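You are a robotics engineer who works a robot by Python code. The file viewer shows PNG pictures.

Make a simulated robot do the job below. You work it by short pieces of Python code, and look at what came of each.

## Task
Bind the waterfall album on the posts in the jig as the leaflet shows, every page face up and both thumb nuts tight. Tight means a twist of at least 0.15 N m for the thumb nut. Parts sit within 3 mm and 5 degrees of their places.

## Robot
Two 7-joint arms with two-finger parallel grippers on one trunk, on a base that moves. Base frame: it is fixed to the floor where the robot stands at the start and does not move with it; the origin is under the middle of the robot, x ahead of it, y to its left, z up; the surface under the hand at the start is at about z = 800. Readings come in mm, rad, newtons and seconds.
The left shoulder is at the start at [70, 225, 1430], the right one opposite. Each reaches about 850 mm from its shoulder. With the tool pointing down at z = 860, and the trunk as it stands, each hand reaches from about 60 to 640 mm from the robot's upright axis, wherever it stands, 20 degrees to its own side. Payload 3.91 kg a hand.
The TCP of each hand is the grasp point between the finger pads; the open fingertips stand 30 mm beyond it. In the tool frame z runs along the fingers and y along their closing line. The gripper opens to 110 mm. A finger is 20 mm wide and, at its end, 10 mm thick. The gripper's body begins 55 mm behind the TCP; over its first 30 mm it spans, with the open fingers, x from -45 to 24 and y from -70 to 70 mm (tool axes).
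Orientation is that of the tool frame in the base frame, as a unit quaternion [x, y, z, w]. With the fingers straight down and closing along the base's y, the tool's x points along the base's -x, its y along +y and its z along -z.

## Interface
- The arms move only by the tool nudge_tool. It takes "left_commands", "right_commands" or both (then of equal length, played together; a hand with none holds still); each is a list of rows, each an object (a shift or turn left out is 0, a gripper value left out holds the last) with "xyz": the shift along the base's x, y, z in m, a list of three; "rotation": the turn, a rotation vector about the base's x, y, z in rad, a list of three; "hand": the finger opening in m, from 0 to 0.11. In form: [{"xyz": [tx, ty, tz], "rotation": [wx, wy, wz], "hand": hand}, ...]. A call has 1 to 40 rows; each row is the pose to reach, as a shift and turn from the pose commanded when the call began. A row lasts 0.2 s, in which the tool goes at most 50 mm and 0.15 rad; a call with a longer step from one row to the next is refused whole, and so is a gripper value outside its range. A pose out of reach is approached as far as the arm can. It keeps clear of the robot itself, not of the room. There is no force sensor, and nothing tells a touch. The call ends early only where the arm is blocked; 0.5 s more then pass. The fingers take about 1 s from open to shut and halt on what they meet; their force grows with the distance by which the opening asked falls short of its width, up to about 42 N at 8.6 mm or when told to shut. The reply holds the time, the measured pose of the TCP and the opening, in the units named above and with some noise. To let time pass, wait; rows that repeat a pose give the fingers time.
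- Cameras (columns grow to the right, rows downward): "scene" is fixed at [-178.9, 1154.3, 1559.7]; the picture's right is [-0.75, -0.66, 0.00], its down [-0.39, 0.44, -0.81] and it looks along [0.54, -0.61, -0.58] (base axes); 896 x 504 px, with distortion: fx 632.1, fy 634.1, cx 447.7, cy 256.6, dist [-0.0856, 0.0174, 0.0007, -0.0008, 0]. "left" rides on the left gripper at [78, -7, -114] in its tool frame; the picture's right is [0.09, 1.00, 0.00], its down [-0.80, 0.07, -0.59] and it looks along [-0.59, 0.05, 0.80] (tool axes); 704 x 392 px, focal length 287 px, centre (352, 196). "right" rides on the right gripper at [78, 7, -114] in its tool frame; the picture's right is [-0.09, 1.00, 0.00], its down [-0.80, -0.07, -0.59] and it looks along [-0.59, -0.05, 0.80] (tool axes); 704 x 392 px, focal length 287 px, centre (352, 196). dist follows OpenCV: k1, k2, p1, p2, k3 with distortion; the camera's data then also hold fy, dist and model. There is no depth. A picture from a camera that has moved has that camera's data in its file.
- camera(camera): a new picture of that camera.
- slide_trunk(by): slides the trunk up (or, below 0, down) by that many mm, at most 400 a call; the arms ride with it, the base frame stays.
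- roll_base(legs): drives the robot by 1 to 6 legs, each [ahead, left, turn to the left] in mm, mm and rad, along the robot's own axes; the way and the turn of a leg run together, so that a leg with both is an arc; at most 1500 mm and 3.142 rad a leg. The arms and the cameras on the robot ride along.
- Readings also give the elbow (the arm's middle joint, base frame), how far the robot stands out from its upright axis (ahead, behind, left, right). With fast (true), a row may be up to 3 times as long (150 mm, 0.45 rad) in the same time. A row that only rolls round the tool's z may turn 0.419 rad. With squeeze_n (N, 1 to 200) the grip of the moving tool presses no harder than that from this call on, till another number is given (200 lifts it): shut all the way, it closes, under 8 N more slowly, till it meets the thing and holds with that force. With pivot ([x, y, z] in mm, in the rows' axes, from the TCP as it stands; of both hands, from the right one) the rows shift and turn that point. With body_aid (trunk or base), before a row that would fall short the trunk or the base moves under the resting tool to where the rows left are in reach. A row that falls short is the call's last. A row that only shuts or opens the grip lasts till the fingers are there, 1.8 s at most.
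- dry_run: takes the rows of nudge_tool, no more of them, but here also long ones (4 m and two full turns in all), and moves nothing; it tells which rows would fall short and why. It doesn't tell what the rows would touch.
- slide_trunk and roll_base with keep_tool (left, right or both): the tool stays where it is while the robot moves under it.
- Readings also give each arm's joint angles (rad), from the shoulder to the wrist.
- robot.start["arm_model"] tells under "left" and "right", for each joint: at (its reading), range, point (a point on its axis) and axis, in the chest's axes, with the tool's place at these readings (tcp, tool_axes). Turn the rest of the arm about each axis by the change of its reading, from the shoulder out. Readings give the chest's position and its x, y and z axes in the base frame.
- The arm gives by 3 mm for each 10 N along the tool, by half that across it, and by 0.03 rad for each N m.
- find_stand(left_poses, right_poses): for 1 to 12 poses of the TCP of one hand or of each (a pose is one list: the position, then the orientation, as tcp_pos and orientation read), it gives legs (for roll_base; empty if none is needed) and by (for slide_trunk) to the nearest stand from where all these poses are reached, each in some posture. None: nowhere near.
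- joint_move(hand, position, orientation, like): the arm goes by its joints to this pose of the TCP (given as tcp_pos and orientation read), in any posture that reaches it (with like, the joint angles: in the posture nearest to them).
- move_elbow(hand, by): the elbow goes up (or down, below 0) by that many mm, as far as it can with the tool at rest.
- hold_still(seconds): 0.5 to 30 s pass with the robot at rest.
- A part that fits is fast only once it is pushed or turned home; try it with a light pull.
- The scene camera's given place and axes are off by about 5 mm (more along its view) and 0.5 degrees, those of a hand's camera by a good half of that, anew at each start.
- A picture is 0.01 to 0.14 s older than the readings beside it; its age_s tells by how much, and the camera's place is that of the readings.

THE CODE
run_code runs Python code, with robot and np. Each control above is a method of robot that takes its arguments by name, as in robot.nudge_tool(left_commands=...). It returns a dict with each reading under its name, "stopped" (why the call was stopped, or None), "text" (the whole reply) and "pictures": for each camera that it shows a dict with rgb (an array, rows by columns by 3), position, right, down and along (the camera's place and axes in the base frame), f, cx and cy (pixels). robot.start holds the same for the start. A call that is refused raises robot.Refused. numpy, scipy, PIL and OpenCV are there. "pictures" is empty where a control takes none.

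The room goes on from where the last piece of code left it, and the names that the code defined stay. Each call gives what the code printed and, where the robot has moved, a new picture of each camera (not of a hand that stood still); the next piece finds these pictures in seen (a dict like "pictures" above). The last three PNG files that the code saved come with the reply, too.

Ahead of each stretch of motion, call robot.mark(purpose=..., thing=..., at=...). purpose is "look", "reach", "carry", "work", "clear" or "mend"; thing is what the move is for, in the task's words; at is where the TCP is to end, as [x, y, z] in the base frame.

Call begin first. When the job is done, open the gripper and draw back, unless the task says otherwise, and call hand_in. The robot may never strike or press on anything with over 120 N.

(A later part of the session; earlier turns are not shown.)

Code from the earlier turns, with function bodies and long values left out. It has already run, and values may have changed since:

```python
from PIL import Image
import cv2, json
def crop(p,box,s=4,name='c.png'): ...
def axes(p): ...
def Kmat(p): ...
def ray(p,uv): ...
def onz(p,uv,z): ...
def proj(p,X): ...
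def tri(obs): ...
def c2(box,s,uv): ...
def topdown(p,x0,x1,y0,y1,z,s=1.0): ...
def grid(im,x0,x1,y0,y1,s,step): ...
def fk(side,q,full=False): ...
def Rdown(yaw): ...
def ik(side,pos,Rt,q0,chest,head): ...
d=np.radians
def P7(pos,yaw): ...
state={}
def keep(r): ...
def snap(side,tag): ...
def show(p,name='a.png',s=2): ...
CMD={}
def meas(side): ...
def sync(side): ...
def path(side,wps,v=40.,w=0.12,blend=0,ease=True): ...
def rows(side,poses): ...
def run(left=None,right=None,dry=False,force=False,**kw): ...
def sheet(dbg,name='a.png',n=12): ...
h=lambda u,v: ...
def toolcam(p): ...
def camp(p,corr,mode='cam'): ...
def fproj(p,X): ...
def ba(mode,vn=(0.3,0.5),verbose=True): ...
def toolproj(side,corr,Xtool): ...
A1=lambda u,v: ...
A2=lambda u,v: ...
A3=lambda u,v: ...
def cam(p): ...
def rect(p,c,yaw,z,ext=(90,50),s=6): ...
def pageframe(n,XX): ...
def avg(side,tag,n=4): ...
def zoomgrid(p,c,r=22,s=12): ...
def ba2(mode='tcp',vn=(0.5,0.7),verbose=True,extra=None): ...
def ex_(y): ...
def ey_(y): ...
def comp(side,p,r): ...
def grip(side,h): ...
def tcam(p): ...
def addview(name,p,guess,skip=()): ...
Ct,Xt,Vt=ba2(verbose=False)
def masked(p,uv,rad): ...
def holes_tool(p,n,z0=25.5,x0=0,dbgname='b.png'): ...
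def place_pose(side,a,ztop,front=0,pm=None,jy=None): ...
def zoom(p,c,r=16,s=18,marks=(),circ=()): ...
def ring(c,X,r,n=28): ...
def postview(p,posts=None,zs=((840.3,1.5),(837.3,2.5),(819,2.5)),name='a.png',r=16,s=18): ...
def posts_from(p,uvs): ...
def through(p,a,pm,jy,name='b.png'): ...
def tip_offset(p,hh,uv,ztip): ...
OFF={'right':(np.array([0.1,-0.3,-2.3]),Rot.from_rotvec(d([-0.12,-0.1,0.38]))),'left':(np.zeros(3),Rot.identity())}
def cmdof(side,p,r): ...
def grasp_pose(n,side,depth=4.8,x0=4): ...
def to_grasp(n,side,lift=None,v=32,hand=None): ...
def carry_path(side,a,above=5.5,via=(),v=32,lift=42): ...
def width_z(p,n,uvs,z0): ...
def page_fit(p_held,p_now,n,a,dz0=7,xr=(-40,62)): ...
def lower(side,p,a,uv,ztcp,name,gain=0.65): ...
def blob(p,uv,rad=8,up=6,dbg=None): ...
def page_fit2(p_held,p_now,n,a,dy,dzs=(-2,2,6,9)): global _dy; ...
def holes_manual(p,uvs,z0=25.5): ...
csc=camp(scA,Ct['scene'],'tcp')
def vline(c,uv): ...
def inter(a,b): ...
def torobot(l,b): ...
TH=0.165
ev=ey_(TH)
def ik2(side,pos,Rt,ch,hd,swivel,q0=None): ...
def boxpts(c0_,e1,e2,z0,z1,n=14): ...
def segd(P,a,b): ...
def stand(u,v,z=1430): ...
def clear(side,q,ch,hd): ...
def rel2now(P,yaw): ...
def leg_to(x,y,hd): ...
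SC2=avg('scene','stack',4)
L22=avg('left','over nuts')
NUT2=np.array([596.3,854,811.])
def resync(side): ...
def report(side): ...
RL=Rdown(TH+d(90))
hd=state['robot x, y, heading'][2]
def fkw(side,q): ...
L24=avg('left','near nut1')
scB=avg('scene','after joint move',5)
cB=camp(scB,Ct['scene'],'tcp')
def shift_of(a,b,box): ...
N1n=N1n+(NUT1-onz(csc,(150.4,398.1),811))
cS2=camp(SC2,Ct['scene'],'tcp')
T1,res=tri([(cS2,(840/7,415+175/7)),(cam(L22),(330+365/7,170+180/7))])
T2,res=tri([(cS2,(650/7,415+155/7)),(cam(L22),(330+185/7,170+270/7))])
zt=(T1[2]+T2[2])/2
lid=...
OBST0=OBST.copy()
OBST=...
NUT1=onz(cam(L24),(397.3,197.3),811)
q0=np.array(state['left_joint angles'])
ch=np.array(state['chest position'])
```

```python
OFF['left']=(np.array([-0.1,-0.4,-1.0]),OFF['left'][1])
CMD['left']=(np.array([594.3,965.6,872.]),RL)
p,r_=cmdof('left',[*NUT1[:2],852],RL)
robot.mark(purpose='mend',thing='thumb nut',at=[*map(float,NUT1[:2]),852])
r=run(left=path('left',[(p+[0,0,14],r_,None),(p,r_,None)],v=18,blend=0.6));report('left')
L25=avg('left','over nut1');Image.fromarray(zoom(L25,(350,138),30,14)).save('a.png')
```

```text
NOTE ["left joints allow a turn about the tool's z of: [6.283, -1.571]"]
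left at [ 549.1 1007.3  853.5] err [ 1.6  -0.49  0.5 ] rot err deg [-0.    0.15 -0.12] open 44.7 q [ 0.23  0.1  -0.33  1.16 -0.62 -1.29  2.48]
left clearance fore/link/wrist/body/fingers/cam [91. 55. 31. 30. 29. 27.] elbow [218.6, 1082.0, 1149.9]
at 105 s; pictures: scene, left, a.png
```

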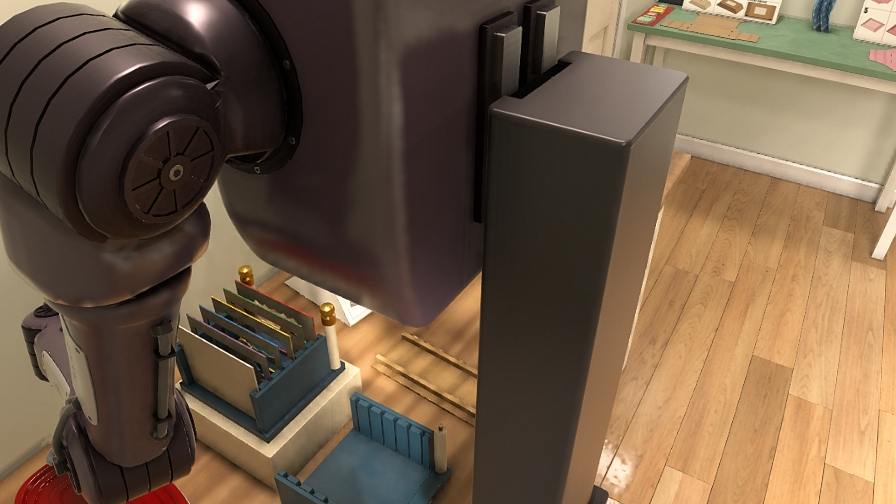

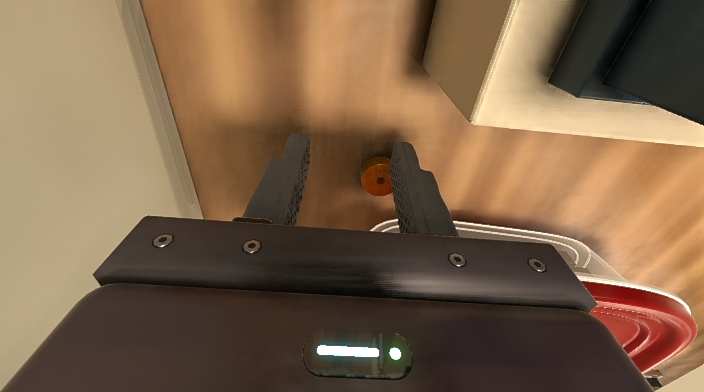

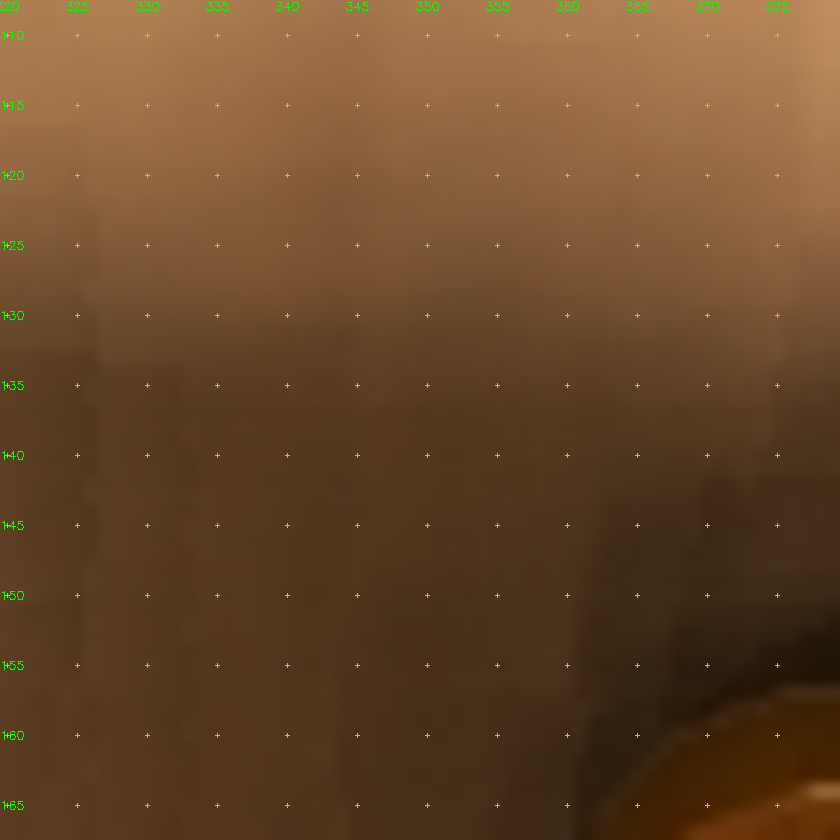

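```python
def nutpos(p,guess,z=811):
    c=cam(p);uv=fproj(c,guess);dist=(np.array(guess)-c['position'])@c['along']
    uv=blob(p,uv,6.0*287/dist)[0];return onz(c,uv,z),uv
g=onz(cam(L25),(380,180.5),811);print(state['clock'],nutpos(L25,g))
for i in range(2):
    r=keep(robot.hold_still(seconds=1.0));L26=avg('left','watch',2);print(state['clock'],nutpos(L26,g))
crop(L26,(300,110,480,240),7,'a.png')
```

```text
105.4 (array([ 523.95, 1027.62,  811.  ]), array([380.34, 180.33]))
106.4 (array([ 524.69, 1027.91,  811.  ]), array([378.84, 180.39]))
107.4 (array([ 524.67, 1027.91,  811.  ]), array([378.86, 180.4 ]))
at 107 s; pictures: scene, a.png
```

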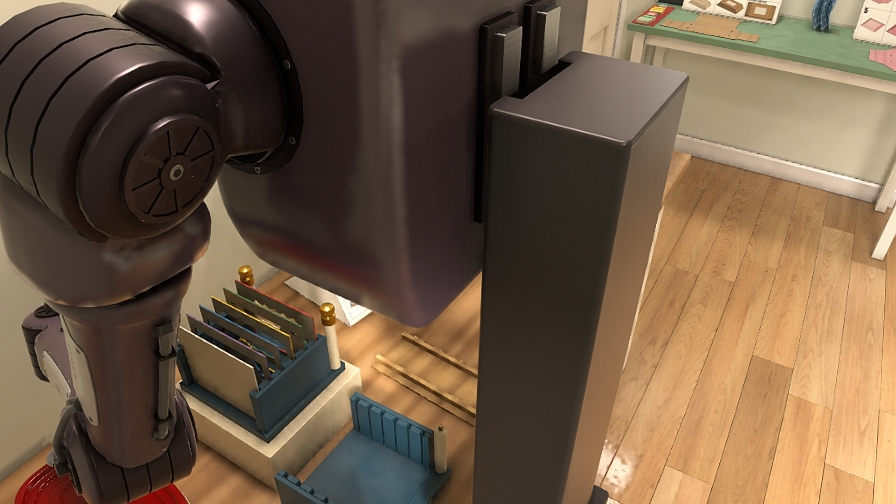

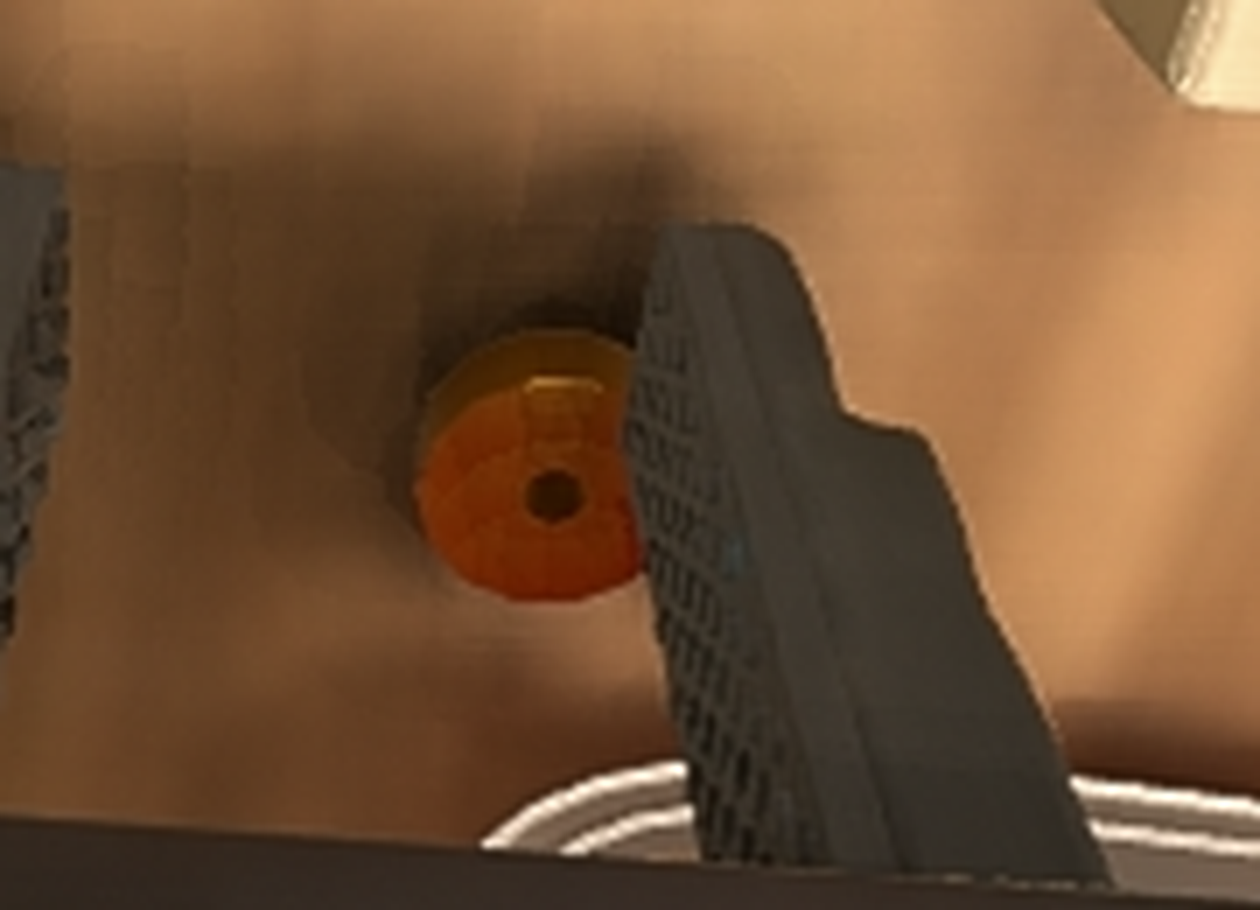

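```python
NUT1=np.array([524.7,1027.9,811.])
outl=[(u/7,415+v/7) for u,v in [(650,155),(700,148),(770,152),(840,178),(900,215),(950,255),(1030,320),(1100,380),(1170,435),(1230,490),(1280,550),(1320,610),(550,197),(450,255),(350,325),(250,400)]]
ims=[]
for p,box in ((L22,(330,160,530,260)),(L26,(504,250,704,350))):
    im=np.array(crop(p,box,6,'t.png'))
    for z,col in ((855,(0,255,0)),(865,(0,255,255)),(875,(255,255,0)),(885,(255,0,255))):
        for uv in fproj(cam(p),onz(cS2,outl,z)): cv2.circle(im,(int((uv[0]-box[0]+.5)*6),int((uv[1]-box[1]+.5)*6)),3,col,-1)
    ims.append(im)
Image.fromarray(np.vstack(ims)).save('a.png')
import os;os.remove('t.png')
```

```text
at 107 s; pictures: a.png
```

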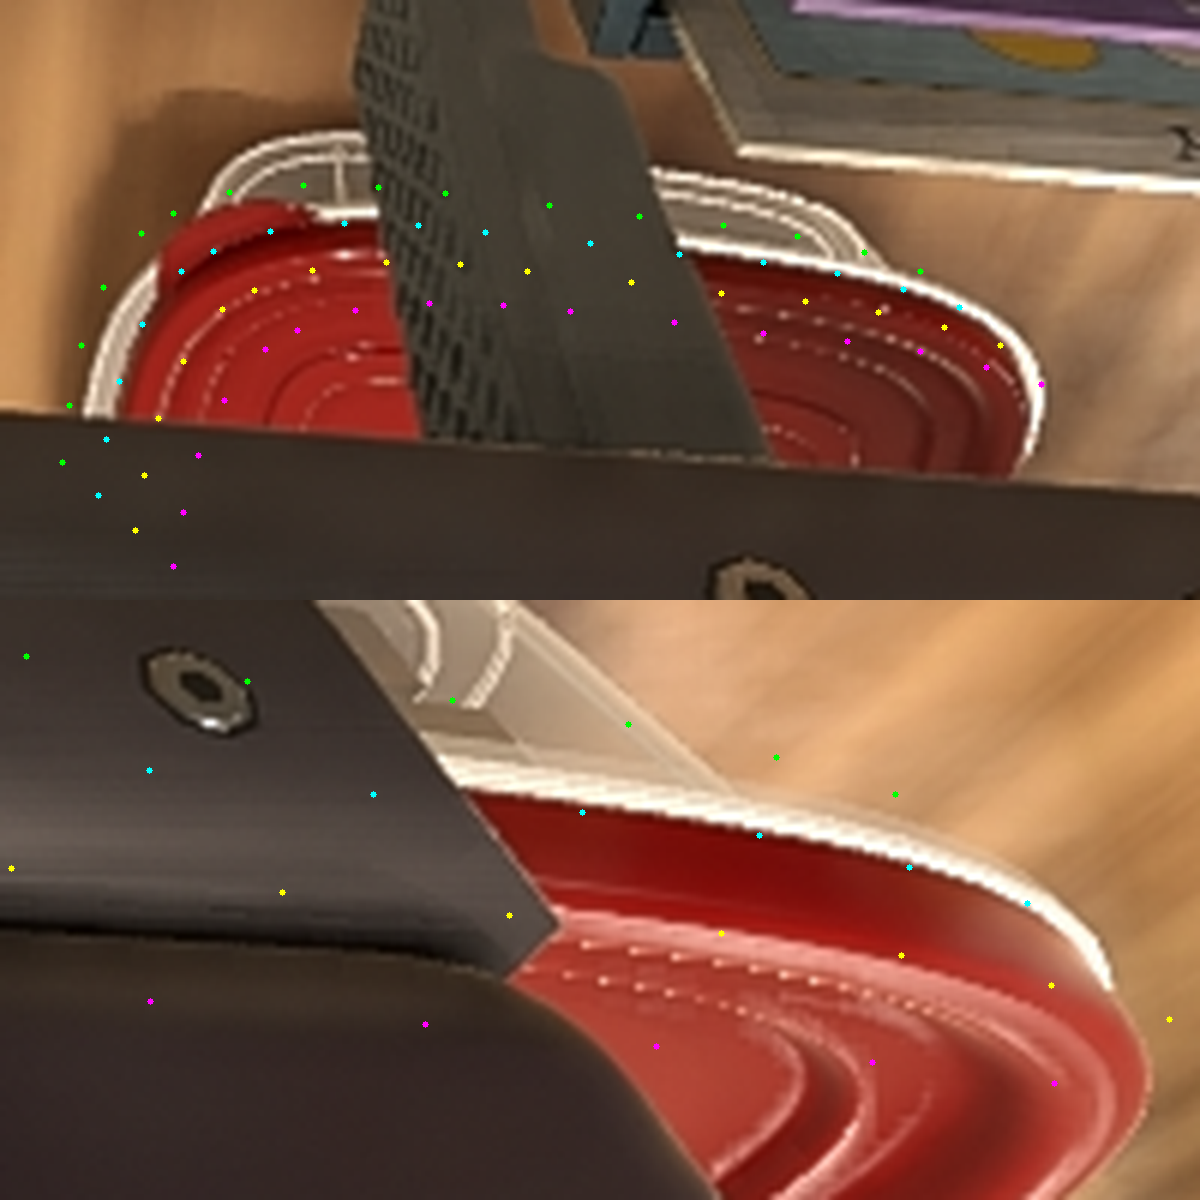

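```python
RL1=Rdown(TH+d(100))
p,r_=cmdof('left',[*NUT1[:2],833.3],RL1)
q0=np.array(state['left_joint angles'])
q,e,s_=ik2('left',[*NUT1[:2],833],RL1,ch,hd,17,q0);print(q,clear('left',q,ch,hd)[0].round())
robot.mark(purpose='reach',thing='thumb nut',at=[*map(float,NUT1[:2]),833.3])
r=run(left=path('left',[(p+[0,0,19],r_,38),(p,r_,38)],v=10,w=0.06,blend=0.4));report('left')
L27=avg('left','at nut1');Image.fromarray(zoom(L27,(350,158),36,12)).save('a.png')
```

```text
[ 0.17  0.13 -0.3   1.16 -0.56 -1.23  2.57] [103.  60.  31.  24.   6.  21.]
NOTE ["left joints allow a turn about the tool's z of: [6.283, -1.571]"]
left at [ 527.2 1029.   833.4] err [ 2.4  0.7 -0.9] rot err deg [ 0.21 -0.14  0.02] open 38.2 q [ 0.16  0.14 -0.31  1.19 -0.57 -1.24  2.59]
left clearance fore/link/wrist/body/fingers/cam [102.  58.  34.  26.   8.  20.] elbow [196.8, 1092.2, 1145.2]
at 109 s; pictures: scene, left, a.png
```

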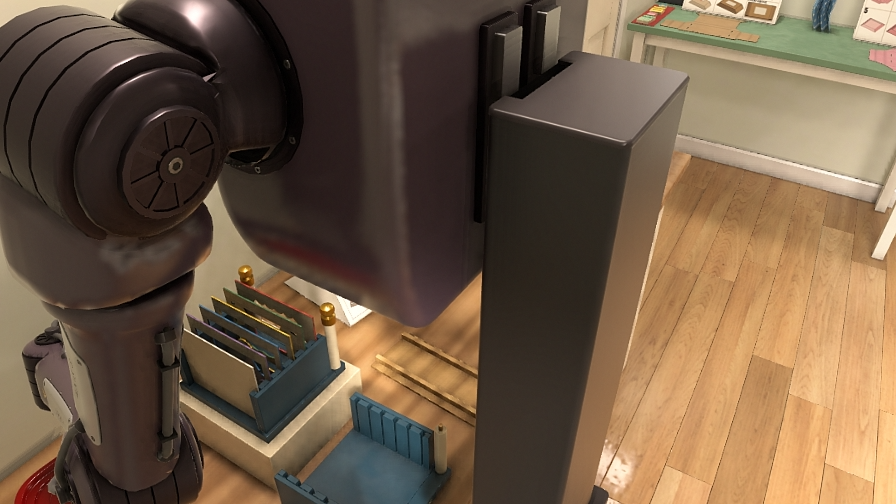

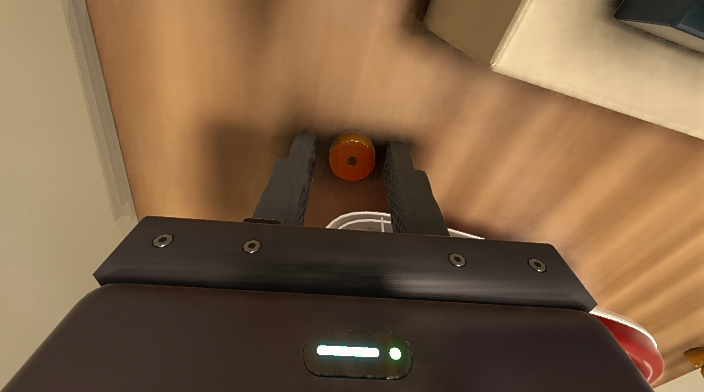

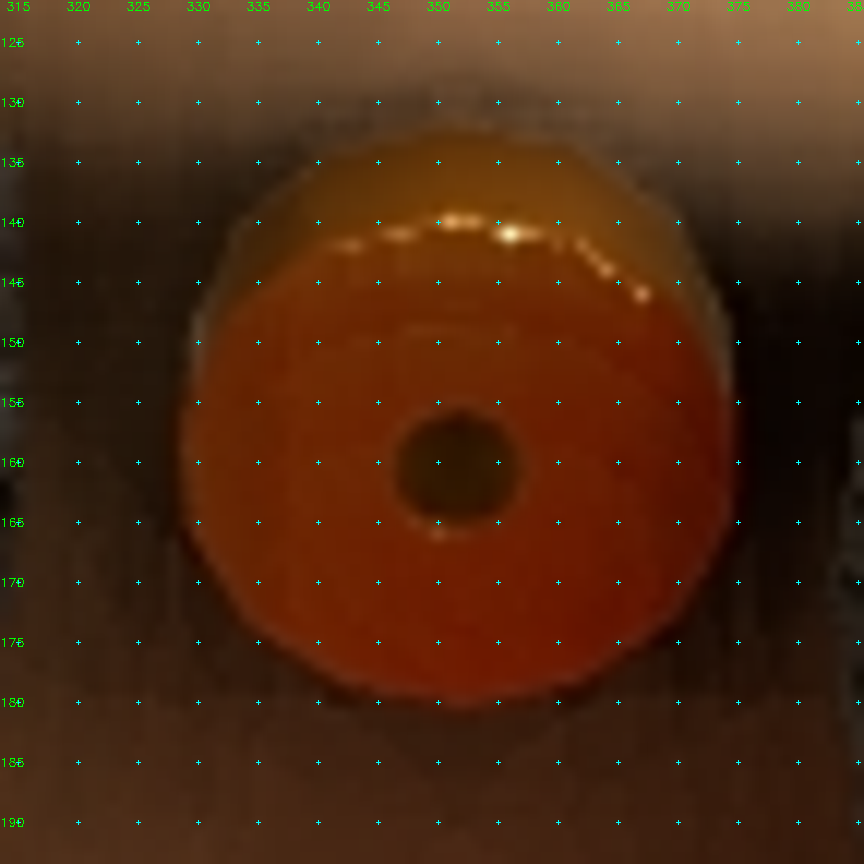

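```python
tc=tcam(L27)
for z in (21,22.4,24):
    e=onz(tc,[(328.4,159.5),(374.8,161.5)],z);print(z,onz(tc,(351.6,160.6),z),np.linalg.norm(e[0]-e[1]))
n=onz(tc,(351.6,160.6),22.4)
for dz in (0,7,8,9): print(dz,fproj(tc,n+[12,0,dz]))
Rt=CMD['left'][1];c0=CMD['left'][0];t=c0+Rt.apply([n[0]*0.7,n[1]*0.7,0])
robot.mark(purpose='reach',thing='thumb nut',at=[*map(float,NUT1[:2]),833.3])
r=run(left=[(t,Rt,None),(t,Rt,0)],squeeze_n=20)
L28=avg('left','nut1 gripped');Image.fromarray(zoom(L28,(350,158),36,12)).save('a.png')
```

```text
21 [ 0.47  0.74 21.  ] 24.490232242296788
22.4 [-0.32  0.81 22.4 ] 24.748466269613264
24 [-1.21  0.88 24.  ] 25.043590872260665
0 [353.78 139.96]
7 [353.77 134.17]
8 [353.77 133.38]
9 [353.77 132.6 ]
NOTE ["left joints allow a turn about the tool's z of: [6.283, -1.571]"]
left at [ 524.7 1028.2  833.4] err [ 0.51 -0.12 -0.9 ] rot err deg [-0.    0.15 -0.08] open 23.9 q [ 0.15  0.14 -0.3   1.19 -0.58 -1.25  2.59]
at 111 s; pictures: scene, left, a.png
```

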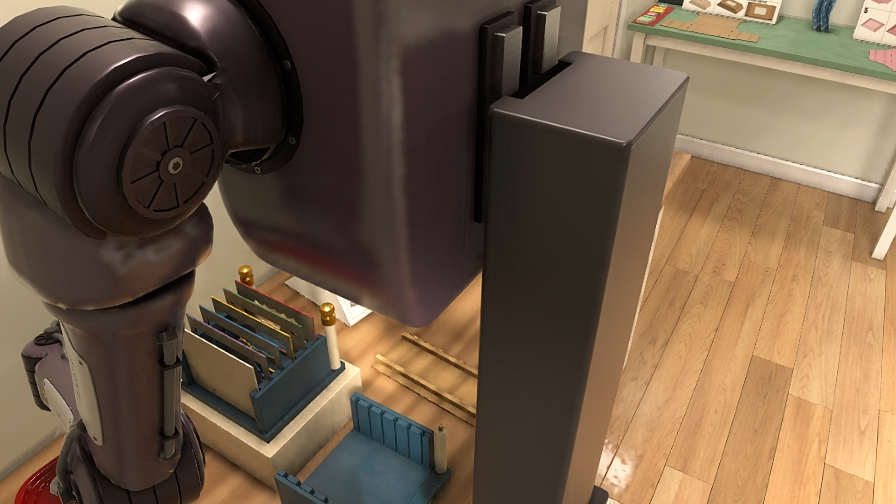

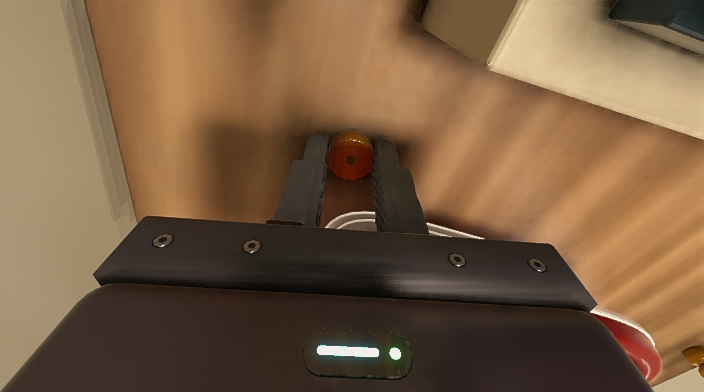

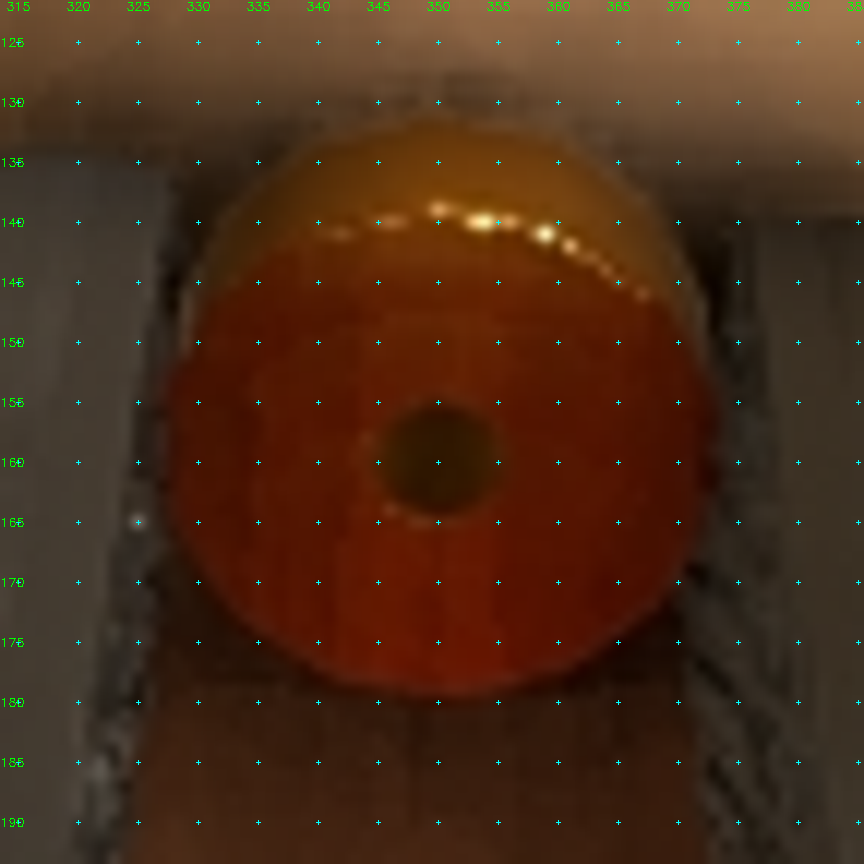

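```python
c0,cr=CMD['left']
pl_=[(c0+[0,0,6],cr,None)]+path('left',[(c0+[0,0,70],None,None),(c0+[0,0,150]+5*ev,RL,None),(c0+[0,0,240]+10*ev,RL,None)],v=34,blend=0.8)
run(left=pl_,dry=True)
resync('right');print(CMD['right'][0])
def turn_path(side,keys,n):
    """keys: (t,pos,yaw deg) -> n rows"""
    T=np.array([k[0] for k in keys],float);P=np.array([k[1] for k in keys],float);Y=np.array([k[2] for k in keys],float)
    out=[]
    for t in np.linspace(0,T[-1],n+1)[1:]:
        b=min(0.6*T[-1]/n*2,t,T[-1]-t);ts=t+np.linspace(-b,b,7)
        out.append((np.array([np.interp(ts,T,P[:,k]).mean() for k in range(3)]),Rdown(d(np.interp(t,T,Y))),None))
    return out
y0=np.degrees(TH)
ycur=np.degrees((CMD['right'][1]*Rdown(0).inv()).as_rotvec()[2]);print(ycur)
N2=NUT2*[1,1,0]
for za,zb in ((985,925),(970,925),(955,925)):
    keys=[(0,CMD['right'][0],ycur),(5,N2+[5,-70,1050],y0-75),(8,N2+[0,0,za],y0-55),(27,N2+[0,0,zb],y0+90)]
    print(za,zb);run(right=turn_path('right',keys,28),dry=True)
```

```text
every row is in reach
[ 565.1  657.6 1064.3]
-80.81214003906358
985 925
right hand would fall short: row 28 (row 28: the arm would meet the robot's body; short by 1.0 mm and 1.885 rad; another posture of the arm reaches the last pose; with body_aid the robot looks for a place from which the rows are in reach)
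970 925
right hand would fall short: row 28 (row 28: the arm would meet the robot's body; short by 1.0 mm and 1.885 rad; another posture of the arm reaches the last pose; with body_aid the robot looks for a place from which the rows are in reach)
955 925
right hand would fall short: row 28 (row 28: the arm would meet the robot's body; short by 0.0 mm and 1.902 rad; another posture of the arm reaches the last pose; with body_aid the robot looks for a place from which the rows are in reach)
at 111 s; pictures: scene
```

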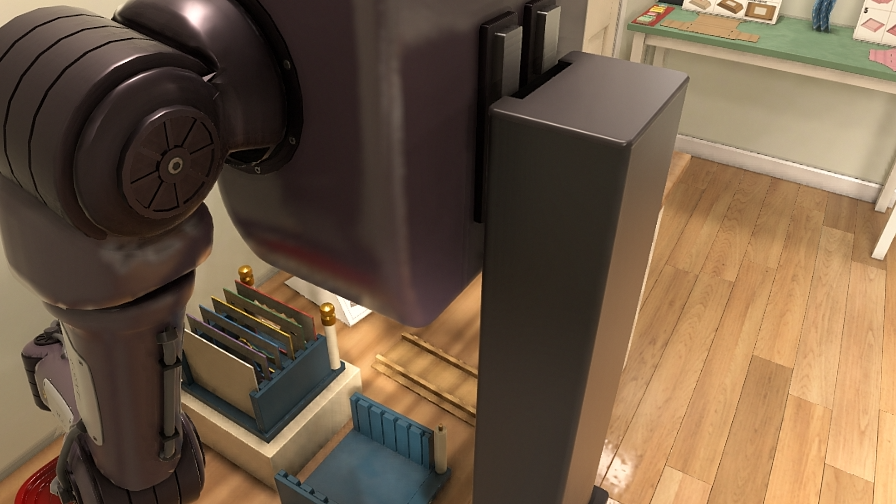

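```python
def rows(side,poses):
    p0,r0=CMD[side];o=[];prev=np.zeros(3)
    for p,r,h_ in poses:
        rv=(r*r0.inv()).as_rotvec();n=np.linalg.norm(rv)
        if n>1e-6:
            cands=[rv/n*(n+2*np.pi*k) for k in (-2,-1,0,1)];rv=min(cands,key=lambda x:np.linalg.norm(x-prev))
        prev=rv
        row={'xyz':[float(x) for x in (np.array(p)-p0)/1000],'rotation':[float(x) for x in rv]}
        if h_ is not None: row['hand']=float(h_)/1000
        o.append(row)
    return o
robot.mark(purpose='carry',thing='first thumb nut',at=list(map(float,pl_[-1][0])))
r=run(left=pl_);report('left')
L29=avg('left','nut1 lifted');Image.fromarray(zoom(L29,(350,158),36,12)).save('a.png')
```

```text
NOTE ["left joints allow a turn about the tool's z of: [0.873, -1.396]"]
left at [ 522.5 1038.3 1074.2] err [-0.05  0.12 -0.1 ] rot err deg [-0.07 -0.09 -0.12] open 23.9 q [ 0.07 -0.04 -0.15  1.91 -0.08 -1.99  1.8 ]
left clearance fore/link/wrist/body/fingers/cam [173. 198. 163. 147. 101. 167.] elbow [186.6, 1035.9, 1139.2]
at 115 s; pictures: scene, left, a.png
```

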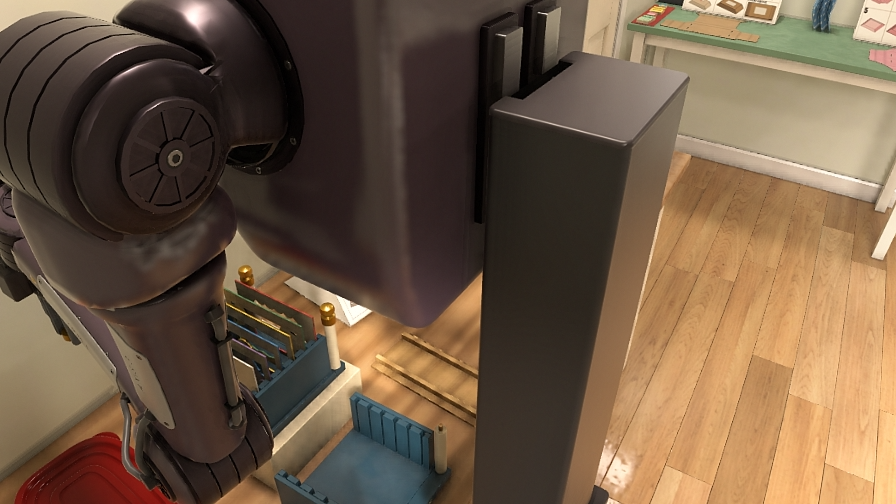

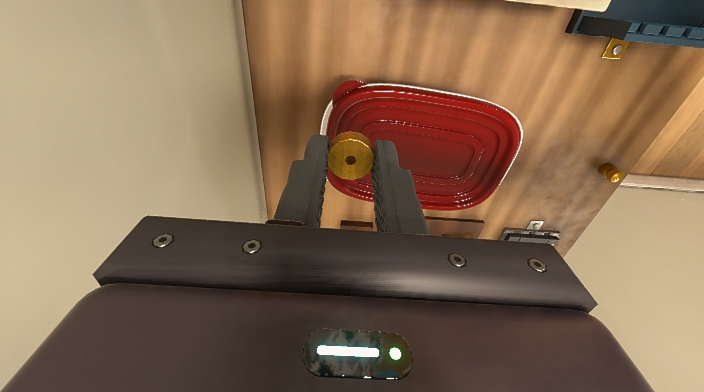

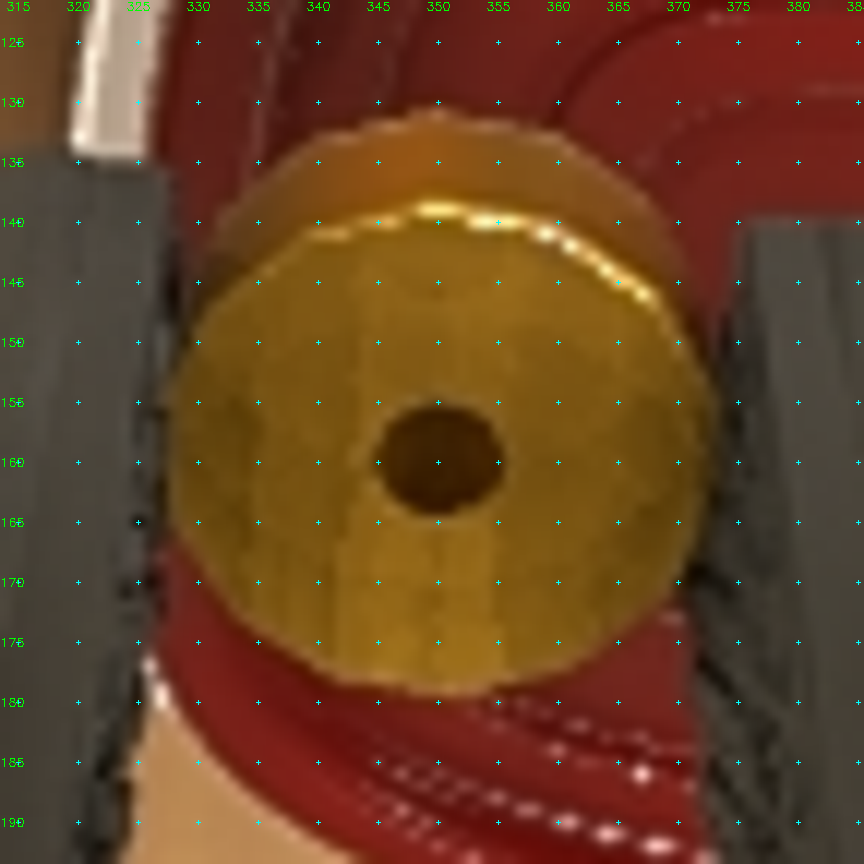

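```python
keys=[(0,CMD['right'][0],ycur),(5,N2+[8,-70,1052],y0-72),(8,N2+[3,0,990],y0-52),(25,N2+[0,0,938],y0+78),(27,N2+[0,0,915],y0+90)]
pr=turn_path('right',keys,28)
def toolclear(T,Rt):
    A=Rt.as_matrix();loc=(OBST-T)@A
    f=lambda lo,hi:np.linalg.norm(np.maximum(np.maximum(np.array(lo)-loc,loc-np.array(hi)),0),axis=1).min()
    return np.array([f([-45,-58,-110],[28,58,-55]),f([-12,-40,-55],[12,40,30]),np.linalg.norm(loc-np.array([85,0,-122]),axis=1).min()-32])
print(np.min([toolclear(p_+[0,0,-2.3],r_) for p_,r_,_ in pr],0))
robot.mark(purpose='reach',thing='second thumb nut',at=[596.3,854,913])
r=run(right=pr);report('right')
R31=avg('right','above nut2');show(R31)
```

```text
[19.51 18.73 30.48]
NOTE ["right joints allow a turn about the tool's z of: [1.745, -4.363]"]
right at [595.6 854.4 914.1] err [-0.7  0.4 -0.9] rot err deg [0.07 0.09 0.36] open 44.4 q [ 0.35 -0.06 -0.37  1.14 -0.71 -1.45 -0.51]
right clearance fore/link/wrist/body/fingers/cam [59. 50. 32. 16. 18. 53.] elbow [323.6, 645.9, 1158.3]
at 121 s; pictures: scene, right, a.png
```

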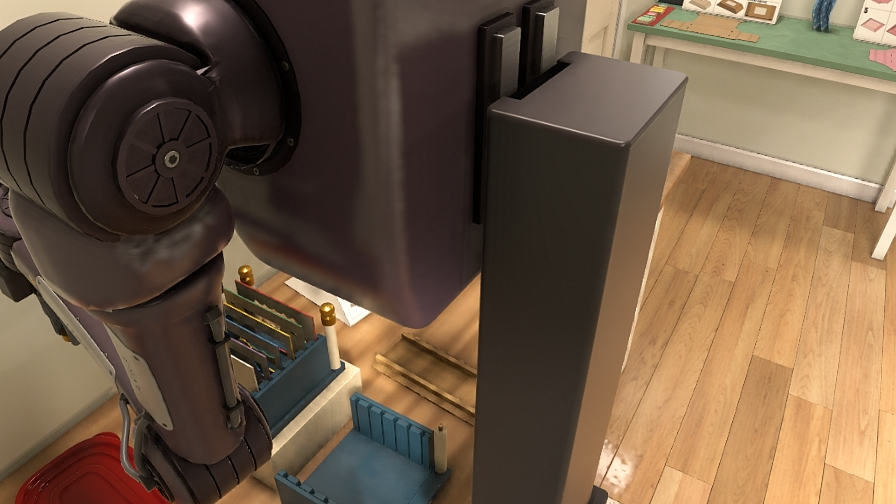

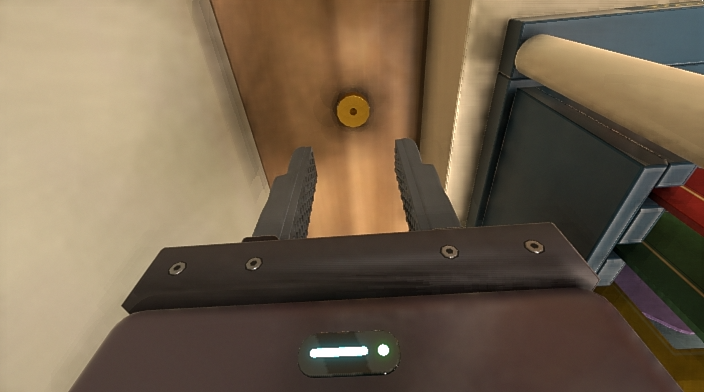

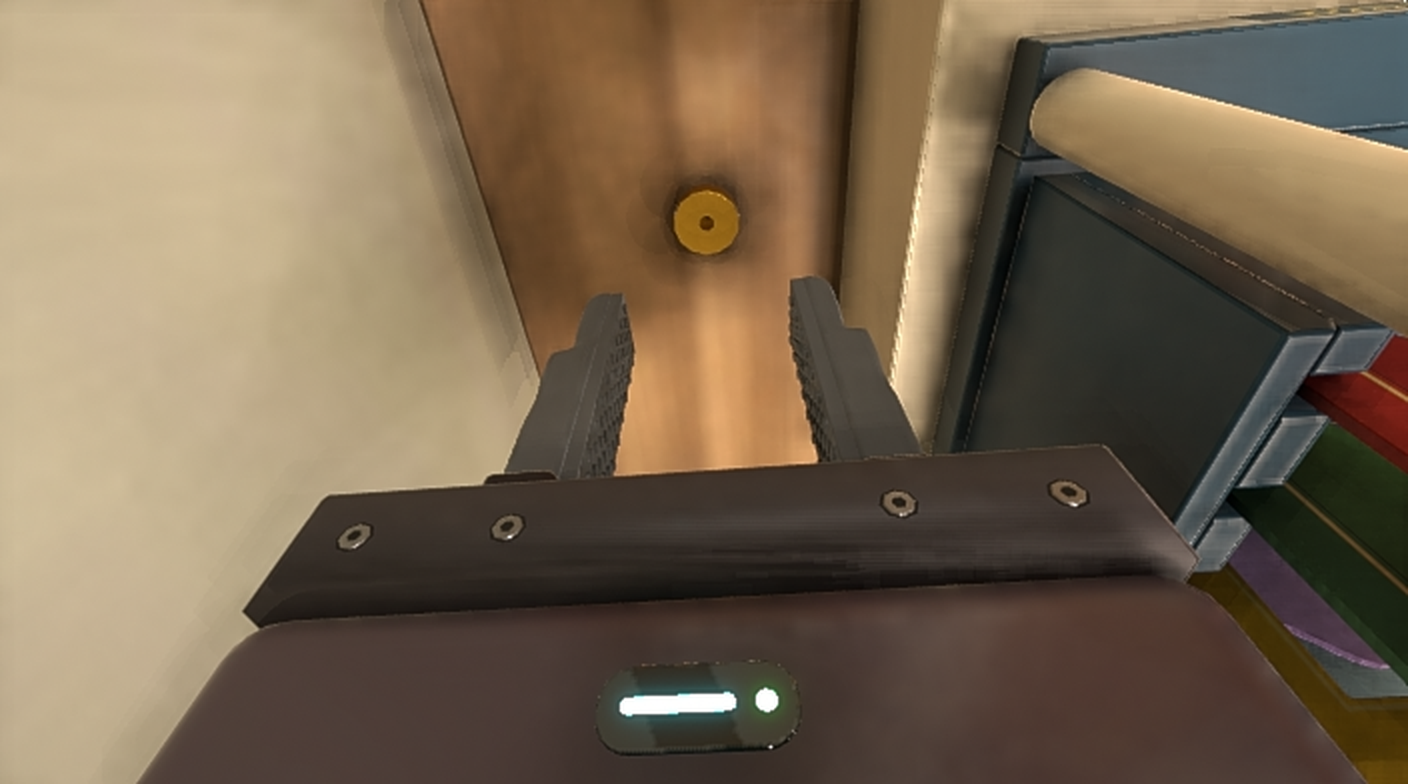

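```python
NUT2,_=nutpos(R31,NUT2);print(NUT2)
q0=np.array(state['right_joint angles']);ch=np.array(state['chest position']);RR=Rdown(TH+d(90))
T0,_=fkw('right',q0);dT=T0-np.array(state['right_tcp_pos']);print('model offset',dT,'model elbow',clear('right',q0,ch,hd)[1])
qq=q0
for swv in (15,30,45,60,75,90):
    qq,e,s_=ik2('right',T0,RR,ch,hd,swv,qq);q2,e2,_=ik2('right',[*T0[:2],833+dT[2]],RR,ch,hd,swv,qq)
    print(swv,qq,round(e,1),clear('right',qq,ch,hd)[1].round(),'at grasp',clear('right',q2,ch-dT,hd)[0].round())
robot.mark(purpose='reach',thing='second thumb nut',at=[596.3,854,913])
r=keep(robot.move_elbow(hand='right',by=80));print(r['text']);report('right')
R32=avg('right','above nut2');print(nutpos(R32,NUT2))
```

```text
[595.93 853.77 811.  ]
model offset [-0.9  -3.01  2.41] model elbow [ 323.66  641.51 1159.25]
15 [ 0.4  -0.04 -0.4   1.08 -0.89 -1.41 -0.31] 0.0 [ 339.  638. 1166.] at grasp [ -3. -13.  30.  10.  18.  47.]
30 [ 0.53  0.02 -0.56  0.98 -1.16 -1.25  0.04] 0.0 [ 374.  628. 1185.] at grasp [15.  6. 30. 10. 18. 47.]
45 [ 0.65  0.08 -0.76  0.94 -1.25 -1.06  0.25] 0.0 [ 401.  620. 1204.] at grasp [31. 23. 30. 10. 18. 47.]
60 [ 0.76  0.12 -1.    0.92 -1.28 -0.85  0.42] 0.0 [ 425.  613. 1225.] at grasp [44. 35. 30. 10. 18. 47.]
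75 [ 0.88  0.15 -1.25  0.93 -1.26 -0.64  0.56] 0.0 [ 446.  611. 1249.] at grasp [54. 37. 30. 10. 18. 47.]
90 [ 1.01  0.15 -1.52  0.96 -1.2  -0.42  0.71] 0.0 [ 465.  613. 1276.] at grasp [63. 37. 30. 10. 18. 47.]
clock: 123.1
left_tcp_pos: [522.5, 1039.0, 1075.7]
left_orientation: [0.762, -0.647, 0.001, -0.001]
left_opening: 23.9
left_joint angles: [0.07, -0.042, -0.148, 1.918, -0.079, -1.99, 1.798]
left_elbow: [179.3, 1037.1, 1136.9]
right_tcp_pos: [595.9, 854.6, 913.8]
right_orientation: [0.764, -0.645, 0.0, 0.0]
right_opening: 44.4
right_joint angles: [0.836, 0.145, -1.162, 0.937, -1.264, -0.717, 0.508]
right_elbow: [433.9, 615.9, 1240.8]
trunk travel left (down, up): [-930.0, 10.0]
robot x, y, heading: [105.9, 809.1, 0.155]
stands out: [575.0, 265.0, 283.0, 330.0]
chest position: [109.3, 814.6, 1434.8]
chest axes: [[0.9876, 0.1568, -0.0041], [-0.1568, 0.9876, -0.0002], [0.004, 0.0009, 1.0]]
right clearance fore/link/wrist/body/fingers/cam [126.  80.  33.  16.  19.  53.] elbow [433.9, 615.9, 1240.8]
(array([596.35, 854.9 , 811.  ]), array([352.86, 112.69]))
at 123 s; pictures: scene
```

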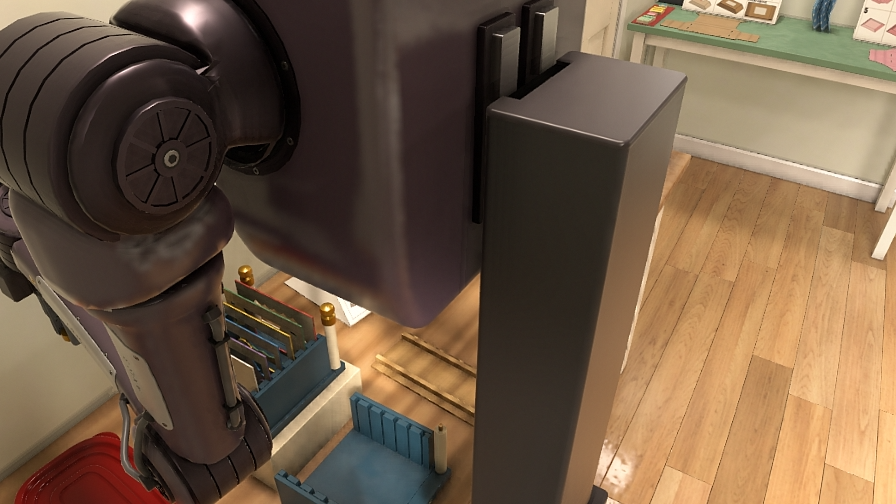

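```python
OFF['right']=(np.array([0.0,0.3,-1.2]),OFF['right'][1])
NUT2=np.array([596.2,854.3,811.]);p,r_=cmdof('right',[*NUT2[:2],855],RR)
robot.mark(purpose='reach',thing='second thumb nut',at=[596.2,854.3,855])
r=run(right=path('right',[(p,r_,38)],v=16));report('right')
R33=avg('right','near nut2');print(nutpos(R33,NUT2));Image.fromarray(zoom(R33,(355,142),36,12)).save('a.png')
```

```text
NOTE ["right joints allow a turn about the tool's z of: [3.84, -4.189]"]
right at [597.2 854.4 855.2] err [ 1.   0.4 -1. ] rot err deg [0.03 0.07 0.58] open 38.2 q [ 0.81  0.06 -1.23  0.7  -1.05 -0.64  0.31]
right clearance fore/link/wrist/body/fingers/cam [77. 42. 30. 17. 17. 49.] elbow [426.1, 638.5, 1229.7]
(array([595.84, 855.51, 811.  ]), array([355.91, 148.47]))
at 125 s; pictures: scene, right, a.png
```

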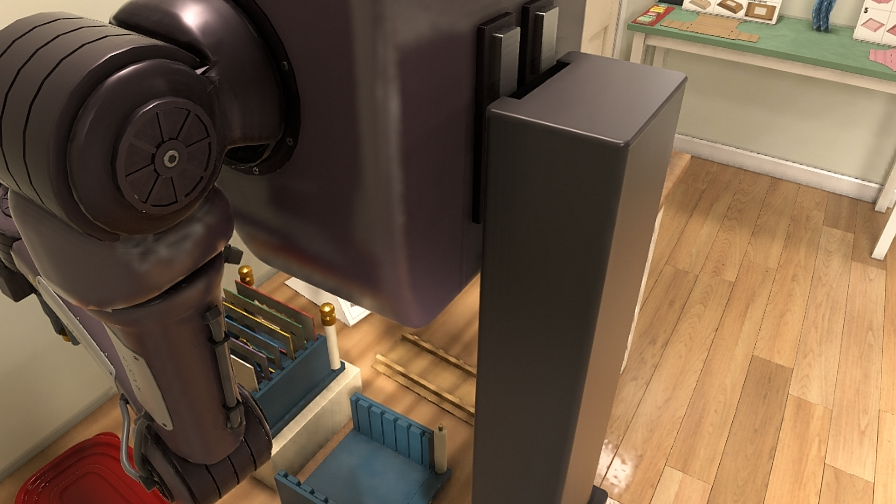

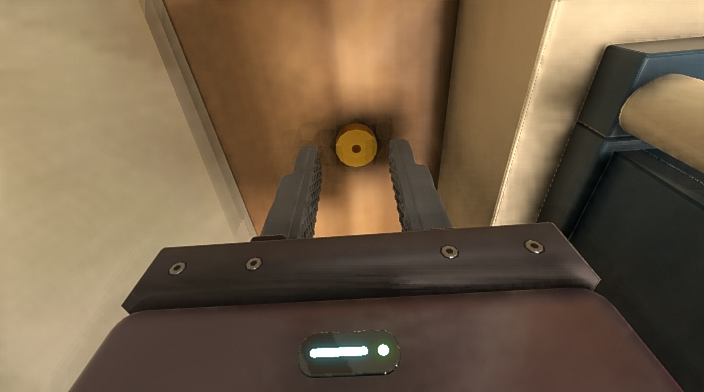

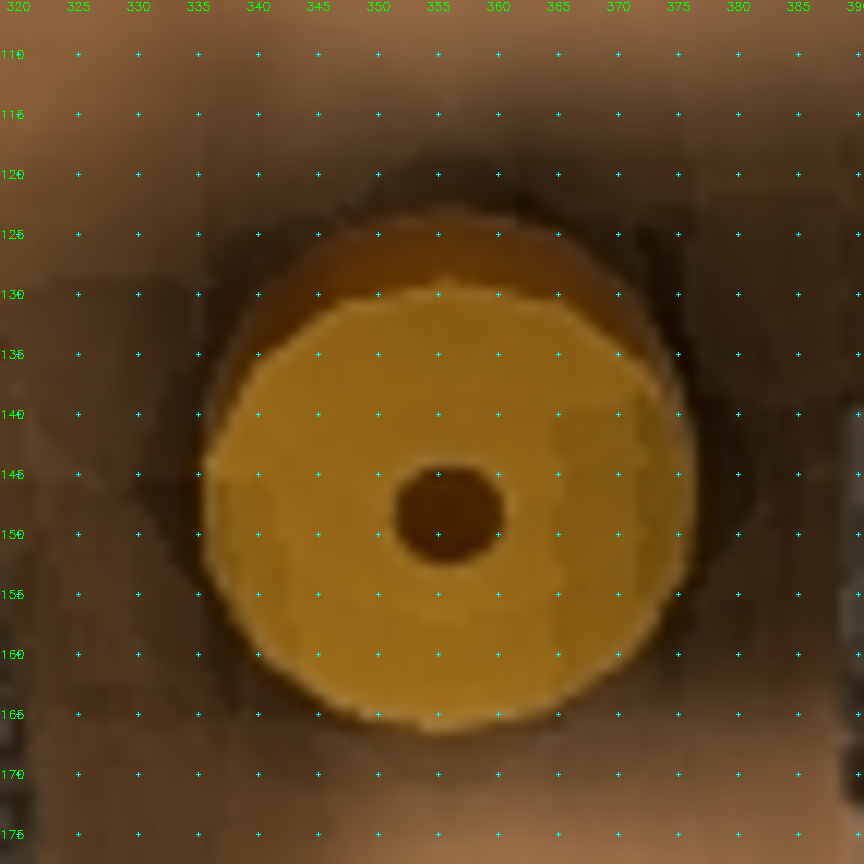

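```python
print(tri([(cam(R32),(352.86,112.69)),(cam(R33),(355.9,148.4))]))
c0,cr=CMD['right'];t=c0+np.array([-0.7,0.3,-21.3])
robot.mark(purpose='reach',thing='second thumb nut',at=[596,854.7,833.7])
r=run(right=path('right',[(t,cr,None)],v=8)+[(t,cr,0)],squeeze_n=20);report('right')
R34=avg('right','nut2 gripped');Image.fromarray(zoom(R34,(355,160),36,12)).save('a.png')
```

```text
(array([596.31, 853.23, 815.46]), [array([ 0.3, -0. ]), array([-0.3,  0. ])])
NOTE ["right joints allow a turn about the tool's z of: [3.491, -4.189]"]
right at [595.8 855.9 832.9] err [ 0.3  1.6 -2. ] rot err deg [-0.16  0.38  0.58] open 23.5 q [ 0.8   0.   -1.24  0.57 -0.97 -0.6   0.23]
right clearance fore/link/wrist/body/fingers/cam [59. 36. 30. 13. 18. 49.] elbow [421.3, 655.4, 1234.1]
at 128 s; pictures: scene, right, a.png
```

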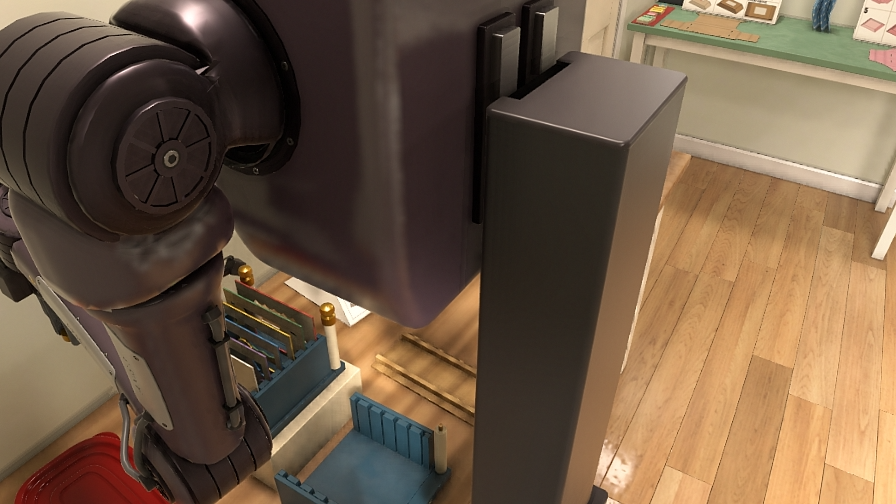

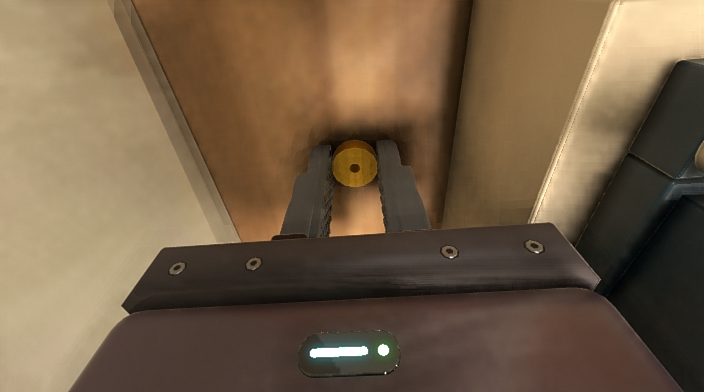

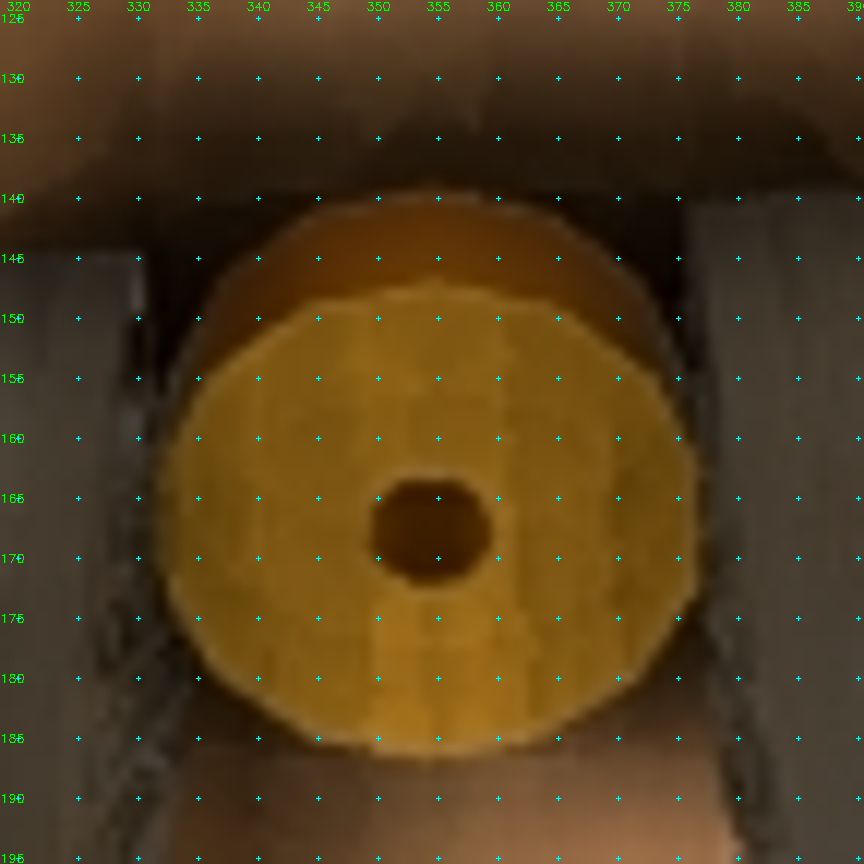

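```python
c0,cr=CMD['right']
pr=[(c0+[0,0,6],cr,None)]+path('right',[(c0+[0,0,150],None,None),(c0+[0,0,235]-10*ev,None,None)],v=32,blend=0.8)
robot.mark(purpose='carry',thing='second thumb nut',at=list(map(float,pr[-1][0])))
r=run(right=pr);report('right')
R35=avg('right','nut2 lifted');Image.fromarray(zoom(R35,(355,160),36,12)).save('a.png')
```

```text
NOTE ["right joints allow a turn about the tool's z of: [1.92, -4.538]"]
right at [ 598.6  844.6 1067.9] err [ 1.46  0.16 -2.  ] rot err deg [-0.06  0.15  0.58] open 23.5 q [ 1.32  0.3  -1.54  1.38 -1.48 -0.22  1.05]
right clearance fore/link/wrist/body/fingers/cam [259. 213. 138. 114.  47. 153.] elbow [495.8, 575.7, 1362.9]
at 130 s; pictures: scene, right, a.png
```

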